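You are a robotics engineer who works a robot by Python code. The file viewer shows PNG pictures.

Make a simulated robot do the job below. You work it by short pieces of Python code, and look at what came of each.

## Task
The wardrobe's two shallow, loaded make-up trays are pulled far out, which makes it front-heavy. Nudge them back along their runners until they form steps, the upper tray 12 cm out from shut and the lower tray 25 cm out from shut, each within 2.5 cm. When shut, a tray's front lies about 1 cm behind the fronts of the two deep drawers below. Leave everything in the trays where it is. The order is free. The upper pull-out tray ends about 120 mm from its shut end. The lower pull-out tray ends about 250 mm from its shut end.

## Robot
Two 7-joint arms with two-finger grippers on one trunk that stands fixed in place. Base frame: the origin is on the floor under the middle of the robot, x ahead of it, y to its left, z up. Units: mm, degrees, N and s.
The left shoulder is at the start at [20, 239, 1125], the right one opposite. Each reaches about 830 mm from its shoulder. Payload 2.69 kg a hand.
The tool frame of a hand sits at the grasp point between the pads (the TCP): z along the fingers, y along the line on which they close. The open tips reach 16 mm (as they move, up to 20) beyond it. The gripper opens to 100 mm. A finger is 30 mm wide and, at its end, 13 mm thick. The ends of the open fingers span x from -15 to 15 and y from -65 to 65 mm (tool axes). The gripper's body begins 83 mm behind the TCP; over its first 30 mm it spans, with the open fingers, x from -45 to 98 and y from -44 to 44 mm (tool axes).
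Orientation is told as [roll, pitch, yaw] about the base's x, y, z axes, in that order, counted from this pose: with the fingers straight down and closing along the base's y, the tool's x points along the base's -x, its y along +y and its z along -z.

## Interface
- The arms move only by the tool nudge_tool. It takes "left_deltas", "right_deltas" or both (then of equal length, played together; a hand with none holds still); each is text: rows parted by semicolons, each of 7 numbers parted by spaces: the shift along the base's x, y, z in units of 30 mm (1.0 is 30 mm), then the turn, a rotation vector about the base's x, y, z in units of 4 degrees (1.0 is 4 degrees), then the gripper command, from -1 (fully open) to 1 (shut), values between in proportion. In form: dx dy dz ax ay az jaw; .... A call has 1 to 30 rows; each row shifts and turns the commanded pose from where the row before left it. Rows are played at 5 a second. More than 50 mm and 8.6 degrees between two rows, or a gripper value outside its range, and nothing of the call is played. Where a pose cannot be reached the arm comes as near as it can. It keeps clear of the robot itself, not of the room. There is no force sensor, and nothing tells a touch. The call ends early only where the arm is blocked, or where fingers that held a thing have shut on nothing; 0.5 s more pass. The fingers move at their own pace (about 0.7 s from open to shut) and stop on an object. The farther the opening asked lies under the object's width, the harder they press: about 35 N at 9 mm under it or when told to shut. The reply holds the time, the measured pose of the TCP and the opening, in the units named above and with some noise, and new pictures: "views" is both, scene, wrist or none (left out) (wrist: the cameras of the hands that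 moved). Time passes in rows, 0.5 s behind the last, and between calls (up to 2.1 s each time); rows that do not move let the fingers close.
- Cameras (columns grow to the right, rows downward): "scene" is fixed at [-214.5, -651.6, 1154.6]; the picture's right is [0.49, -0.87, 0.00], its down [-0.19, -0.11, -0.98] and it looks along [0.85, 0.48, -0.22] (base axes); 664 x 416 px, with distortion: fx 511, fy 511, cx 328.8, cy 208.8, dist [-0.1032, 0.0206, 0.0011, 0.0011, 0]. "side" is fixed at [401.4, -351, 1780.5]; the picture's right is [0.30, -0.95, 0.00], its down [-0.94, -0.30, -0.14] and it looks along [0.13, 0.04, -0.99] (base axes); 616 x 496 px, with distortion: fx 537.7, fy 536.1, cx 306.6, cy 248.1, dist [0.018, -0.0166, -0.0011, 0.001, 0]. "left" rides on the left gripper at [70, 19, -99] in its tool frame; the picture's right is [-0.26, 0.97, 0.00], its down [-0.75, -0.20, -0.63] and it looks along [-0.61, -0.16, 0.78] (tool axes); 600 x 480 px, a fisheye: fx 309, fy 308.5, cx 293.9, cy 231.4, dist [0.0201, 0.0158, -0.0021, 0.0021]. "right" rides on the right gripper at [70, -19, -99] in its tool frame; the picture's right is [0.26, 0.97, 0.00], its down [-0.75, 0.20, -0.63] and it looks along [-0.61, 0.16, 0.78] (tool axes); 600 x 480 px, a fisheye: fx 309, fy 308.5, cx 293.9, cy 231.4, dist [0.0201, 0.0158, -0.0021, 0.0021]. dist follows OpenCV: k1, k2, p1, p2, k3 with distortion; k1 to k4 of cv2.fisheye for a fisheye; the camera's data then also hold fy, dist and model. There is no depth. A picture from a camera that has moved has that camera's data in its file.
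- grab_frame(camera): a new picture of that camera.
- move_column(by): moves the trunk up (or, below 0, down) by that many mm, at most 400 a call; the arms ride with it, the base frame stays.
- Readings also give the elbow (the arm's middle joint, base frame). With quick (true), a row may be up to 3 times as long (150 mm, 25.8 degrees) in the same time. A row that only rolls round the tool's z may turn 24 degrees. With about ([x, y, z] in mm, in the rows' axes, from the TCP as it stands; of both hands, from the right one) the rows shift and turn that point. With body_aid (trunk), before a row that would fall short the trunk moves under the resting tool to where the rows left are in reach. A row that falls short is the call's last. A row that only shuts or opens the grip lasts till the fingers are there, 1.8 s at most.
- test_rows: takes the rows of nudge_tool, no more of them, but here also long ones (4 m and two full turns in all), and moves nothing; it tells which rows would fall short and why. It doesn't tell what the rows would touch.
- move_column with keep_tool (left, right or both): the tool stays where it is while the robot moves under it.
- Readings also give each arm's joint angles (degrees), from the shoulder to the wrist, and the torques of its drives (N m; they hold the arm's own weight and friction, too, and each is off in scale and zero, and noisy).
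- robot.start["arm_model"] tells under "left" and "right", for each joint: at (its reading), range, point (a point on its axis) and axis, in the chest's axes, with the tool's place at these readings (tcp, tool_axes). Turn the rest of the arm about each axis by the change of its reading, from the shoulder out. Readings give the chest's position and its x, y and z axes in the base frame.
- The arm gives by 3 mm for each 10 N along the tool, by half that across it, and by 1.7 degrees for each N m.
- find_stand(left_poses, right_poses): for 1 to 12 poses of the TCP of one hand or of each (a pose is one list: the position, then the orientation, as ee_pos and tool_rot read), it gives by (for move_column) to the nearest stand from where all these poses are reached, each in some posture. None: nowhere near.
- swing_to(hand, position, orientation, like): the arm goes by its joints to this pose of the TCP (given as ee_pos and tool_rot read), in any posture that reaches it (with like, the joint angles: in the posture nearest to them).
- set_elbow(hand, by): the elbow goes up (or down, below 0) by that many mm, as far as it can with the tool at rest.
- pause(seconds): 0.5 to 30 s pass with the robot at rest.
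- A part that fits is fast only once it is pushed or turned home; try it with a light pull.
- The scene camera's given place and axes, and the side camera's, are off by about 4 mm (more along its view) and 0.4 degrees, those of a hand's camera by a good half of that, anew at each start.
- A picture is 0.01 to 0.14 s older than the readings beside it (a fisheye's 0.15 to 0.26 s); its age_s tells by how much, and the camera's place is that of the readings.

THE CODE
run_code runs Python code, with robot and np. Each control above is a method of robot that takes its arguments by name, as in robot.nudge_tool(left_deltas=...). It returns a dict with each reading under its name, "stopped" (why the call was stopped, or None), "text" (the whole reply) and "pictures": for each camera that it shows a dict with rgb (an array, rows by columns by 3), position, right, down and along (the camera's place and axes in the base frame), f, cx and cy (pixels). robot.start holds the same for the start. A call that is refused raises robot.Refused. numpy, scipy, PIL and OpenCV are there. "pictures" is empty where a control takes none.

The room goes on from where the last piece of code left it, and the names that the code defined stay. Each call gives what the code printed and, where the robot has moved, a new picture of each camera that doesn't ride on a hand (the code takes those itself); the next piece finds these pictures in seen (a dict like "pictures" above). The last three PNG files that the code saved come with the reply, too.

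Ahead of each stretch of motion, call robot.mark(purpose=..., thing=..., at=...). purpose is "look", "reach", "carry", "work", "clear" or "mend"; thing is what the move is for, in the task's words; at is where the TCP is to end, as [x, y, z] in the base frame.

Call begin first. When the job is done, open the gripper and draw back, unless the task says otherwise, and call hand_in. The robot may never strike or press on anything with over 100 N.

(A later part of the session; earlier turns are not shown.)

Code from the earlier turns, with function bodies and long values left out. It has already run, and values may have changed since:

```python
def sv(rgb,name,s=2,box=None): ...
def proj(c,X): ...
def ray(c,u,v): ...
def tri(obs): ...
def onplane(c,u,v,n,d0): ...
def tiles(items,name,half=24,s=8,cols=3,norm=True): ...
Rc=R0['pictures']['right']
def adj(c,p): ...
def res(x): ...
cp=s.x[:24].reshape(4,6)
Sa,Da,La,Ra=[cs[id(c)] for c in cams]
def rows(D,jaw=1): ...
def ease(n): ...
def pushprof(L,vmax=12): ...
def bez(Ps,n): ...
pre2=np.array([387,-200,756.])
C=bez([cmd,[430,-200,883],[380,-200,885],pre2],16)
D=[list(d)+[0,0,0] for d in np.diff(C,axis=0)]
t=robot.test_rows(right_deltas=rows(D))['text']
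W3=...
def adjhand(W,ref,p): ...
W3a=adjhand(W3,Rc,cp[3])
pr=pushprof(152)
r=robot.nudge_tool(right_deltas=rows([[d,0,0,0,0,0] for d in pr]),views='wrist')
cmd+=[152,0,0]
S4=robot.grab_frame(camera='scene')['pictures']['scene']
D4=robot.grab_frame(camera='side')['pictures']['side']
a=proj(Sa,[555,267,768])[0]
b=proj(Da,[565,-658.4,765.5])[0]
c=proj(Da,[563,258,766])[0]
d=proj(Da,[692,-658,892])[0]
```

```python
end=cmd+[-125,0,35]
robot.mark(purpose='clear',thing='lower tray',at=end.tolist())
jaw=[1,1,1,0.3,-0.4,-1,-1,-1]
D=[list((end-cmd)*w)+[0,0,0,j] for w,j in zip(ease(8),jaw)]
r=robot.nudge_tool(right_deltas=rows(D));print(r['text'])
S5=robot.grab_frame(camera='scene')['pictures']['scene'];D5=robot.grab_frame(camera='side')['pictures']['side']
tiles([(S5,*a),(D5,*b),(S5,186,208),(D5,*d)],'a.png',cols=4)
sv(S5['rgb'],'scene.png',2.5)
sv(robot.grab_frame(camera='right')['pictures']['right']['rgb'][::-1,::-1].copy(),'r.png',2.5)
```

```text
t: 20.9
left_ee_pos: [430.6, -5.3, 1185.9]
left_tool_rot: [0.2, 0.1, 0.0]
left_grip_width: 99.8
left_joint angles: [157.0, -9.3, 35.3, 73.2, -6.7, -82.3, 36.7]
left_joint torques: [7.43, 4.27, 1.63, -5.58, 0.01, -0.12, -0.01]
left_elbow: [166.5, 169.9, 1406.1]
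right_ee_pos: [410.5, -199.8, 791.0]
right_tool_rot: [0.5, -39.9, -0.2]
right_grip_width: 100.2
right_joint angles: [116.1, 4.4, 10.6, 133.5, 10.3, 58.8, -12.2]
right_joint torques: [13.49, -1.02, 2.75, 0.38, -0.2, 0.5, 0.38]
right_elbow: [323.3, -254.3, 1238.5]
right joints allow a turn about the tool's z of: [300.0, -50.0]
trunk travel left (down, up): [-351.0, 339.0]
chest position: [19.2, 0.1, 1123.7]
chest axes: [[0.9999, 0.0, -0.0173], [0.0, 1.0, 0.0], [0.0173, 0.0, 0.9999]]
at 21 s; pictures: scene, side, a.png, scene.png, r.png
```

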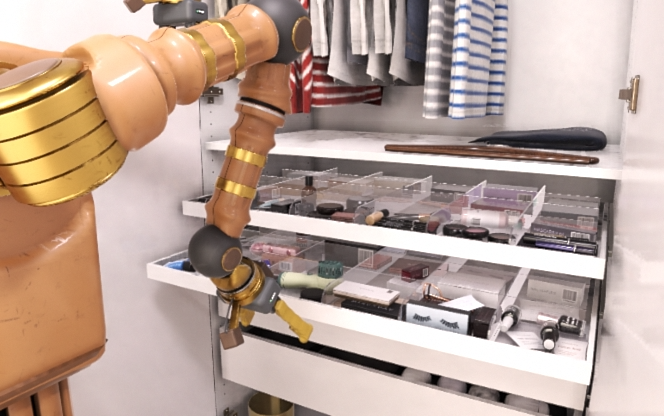

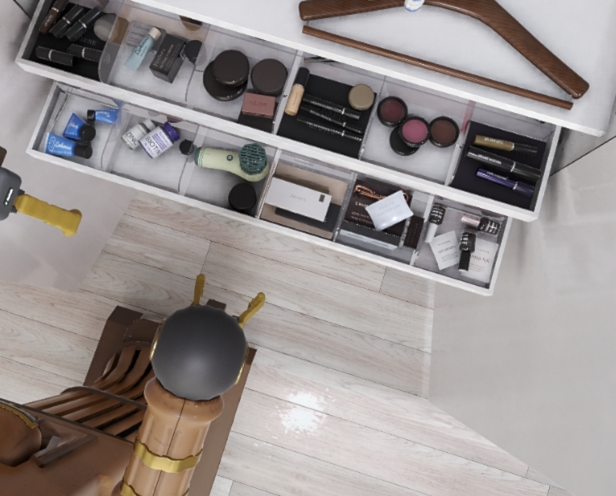

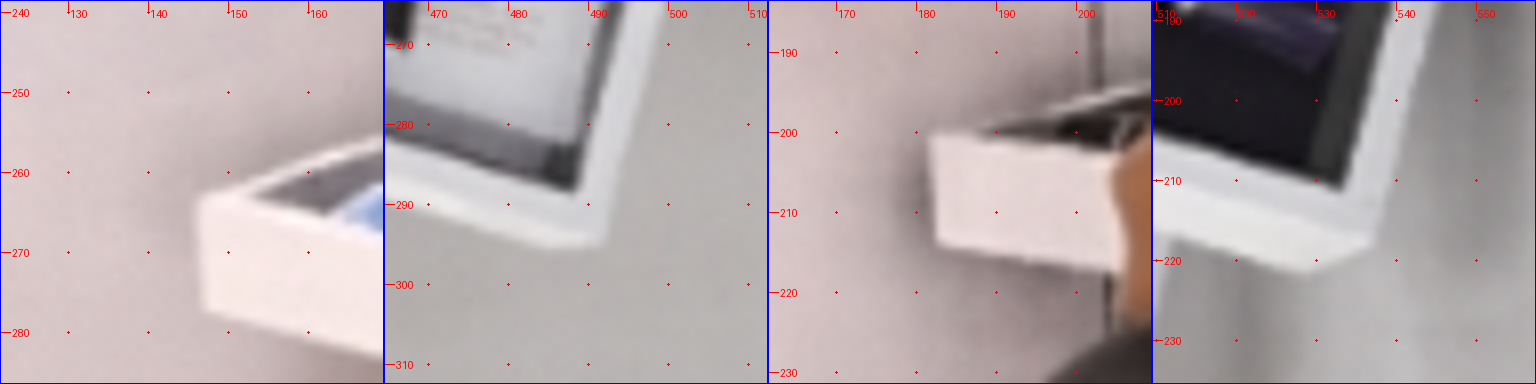

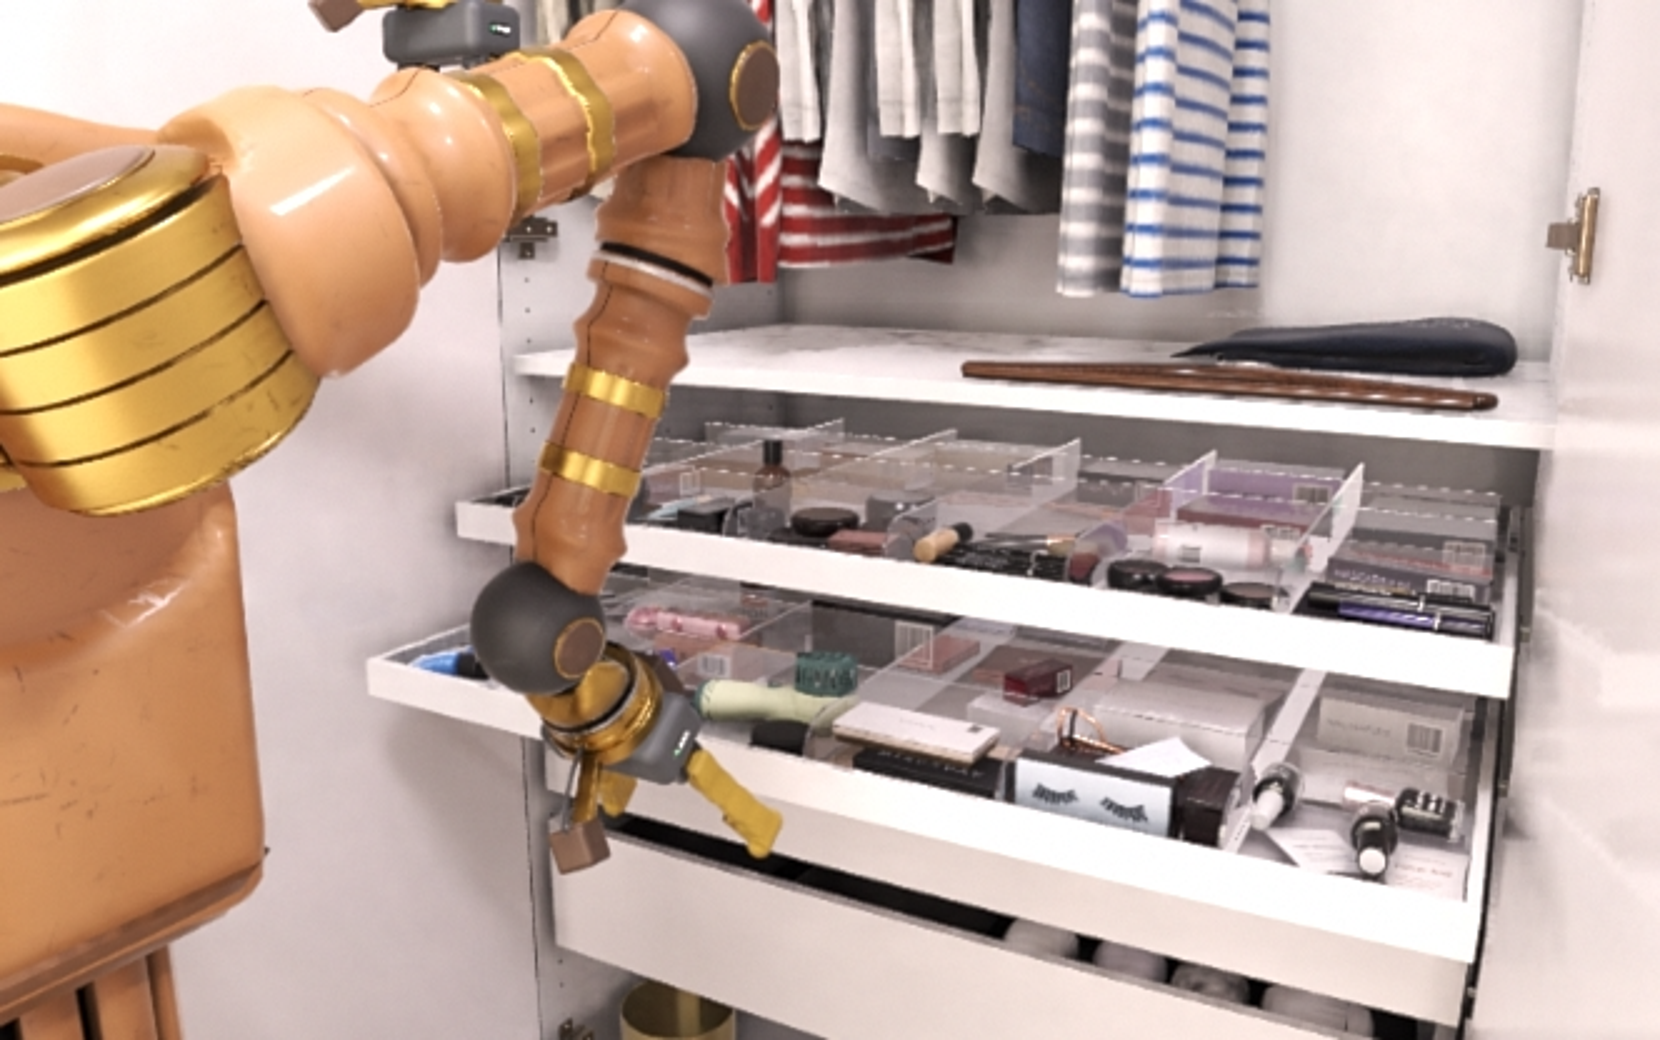

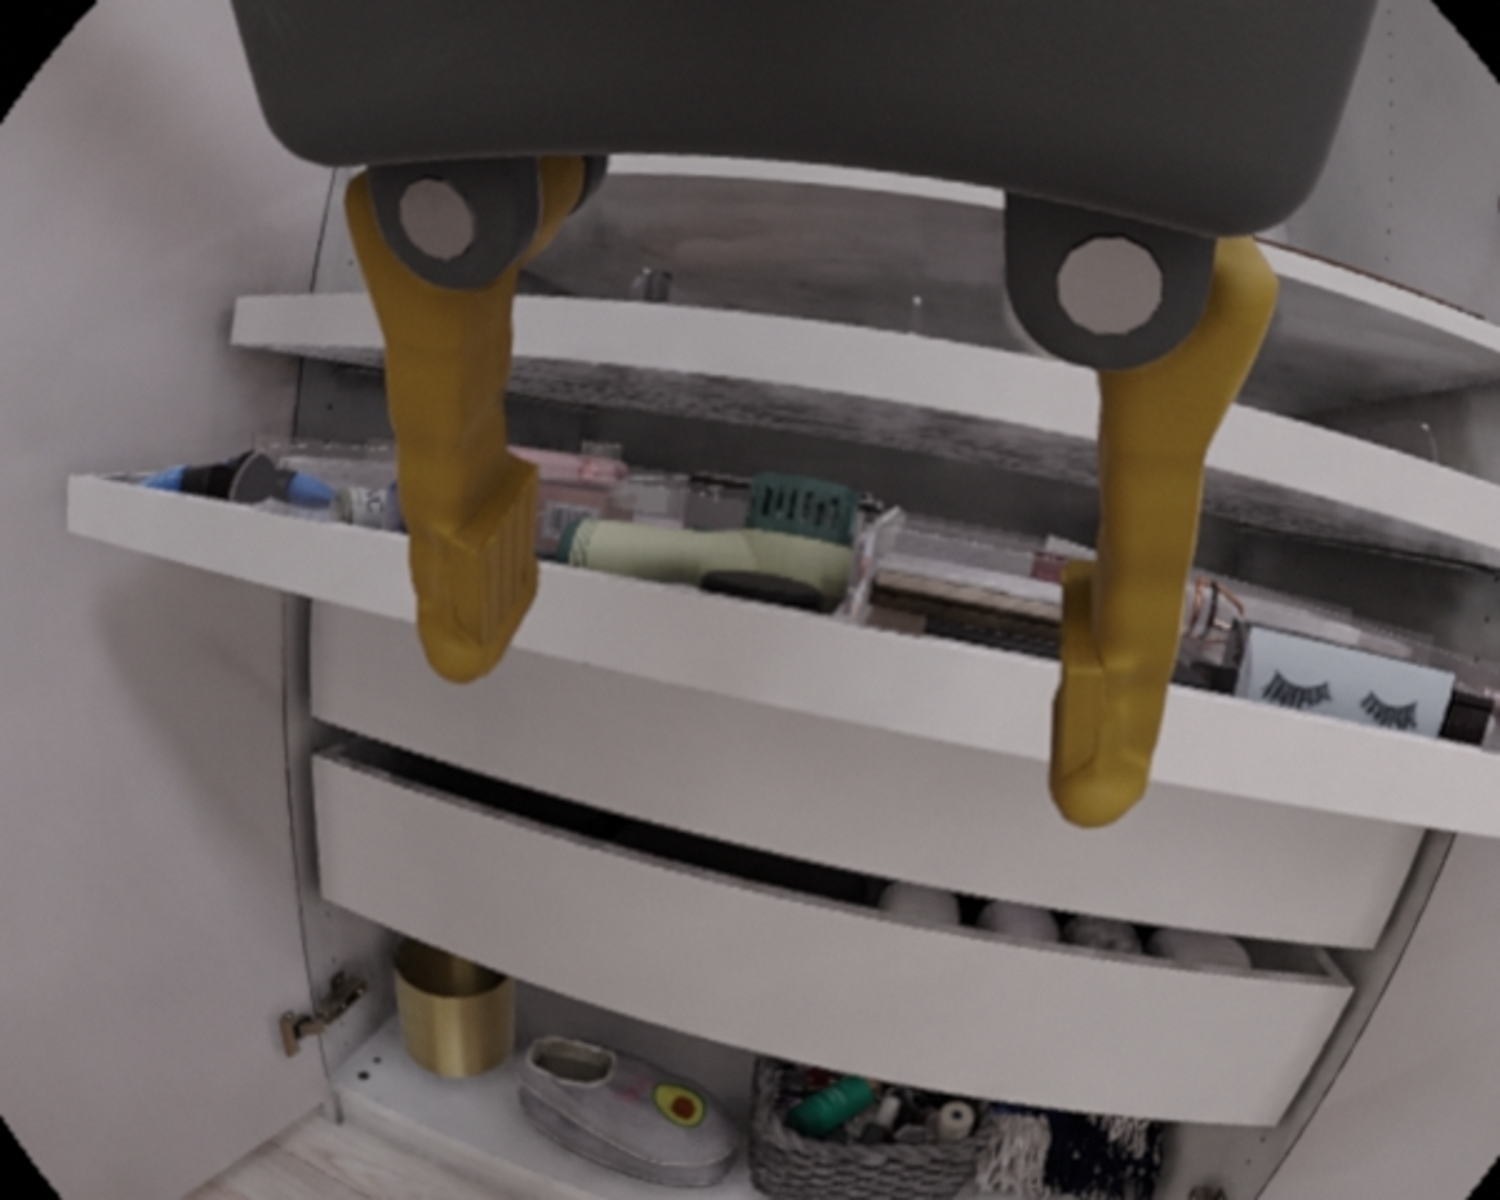

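Request:
hand_in()

```text
Handed in.
```

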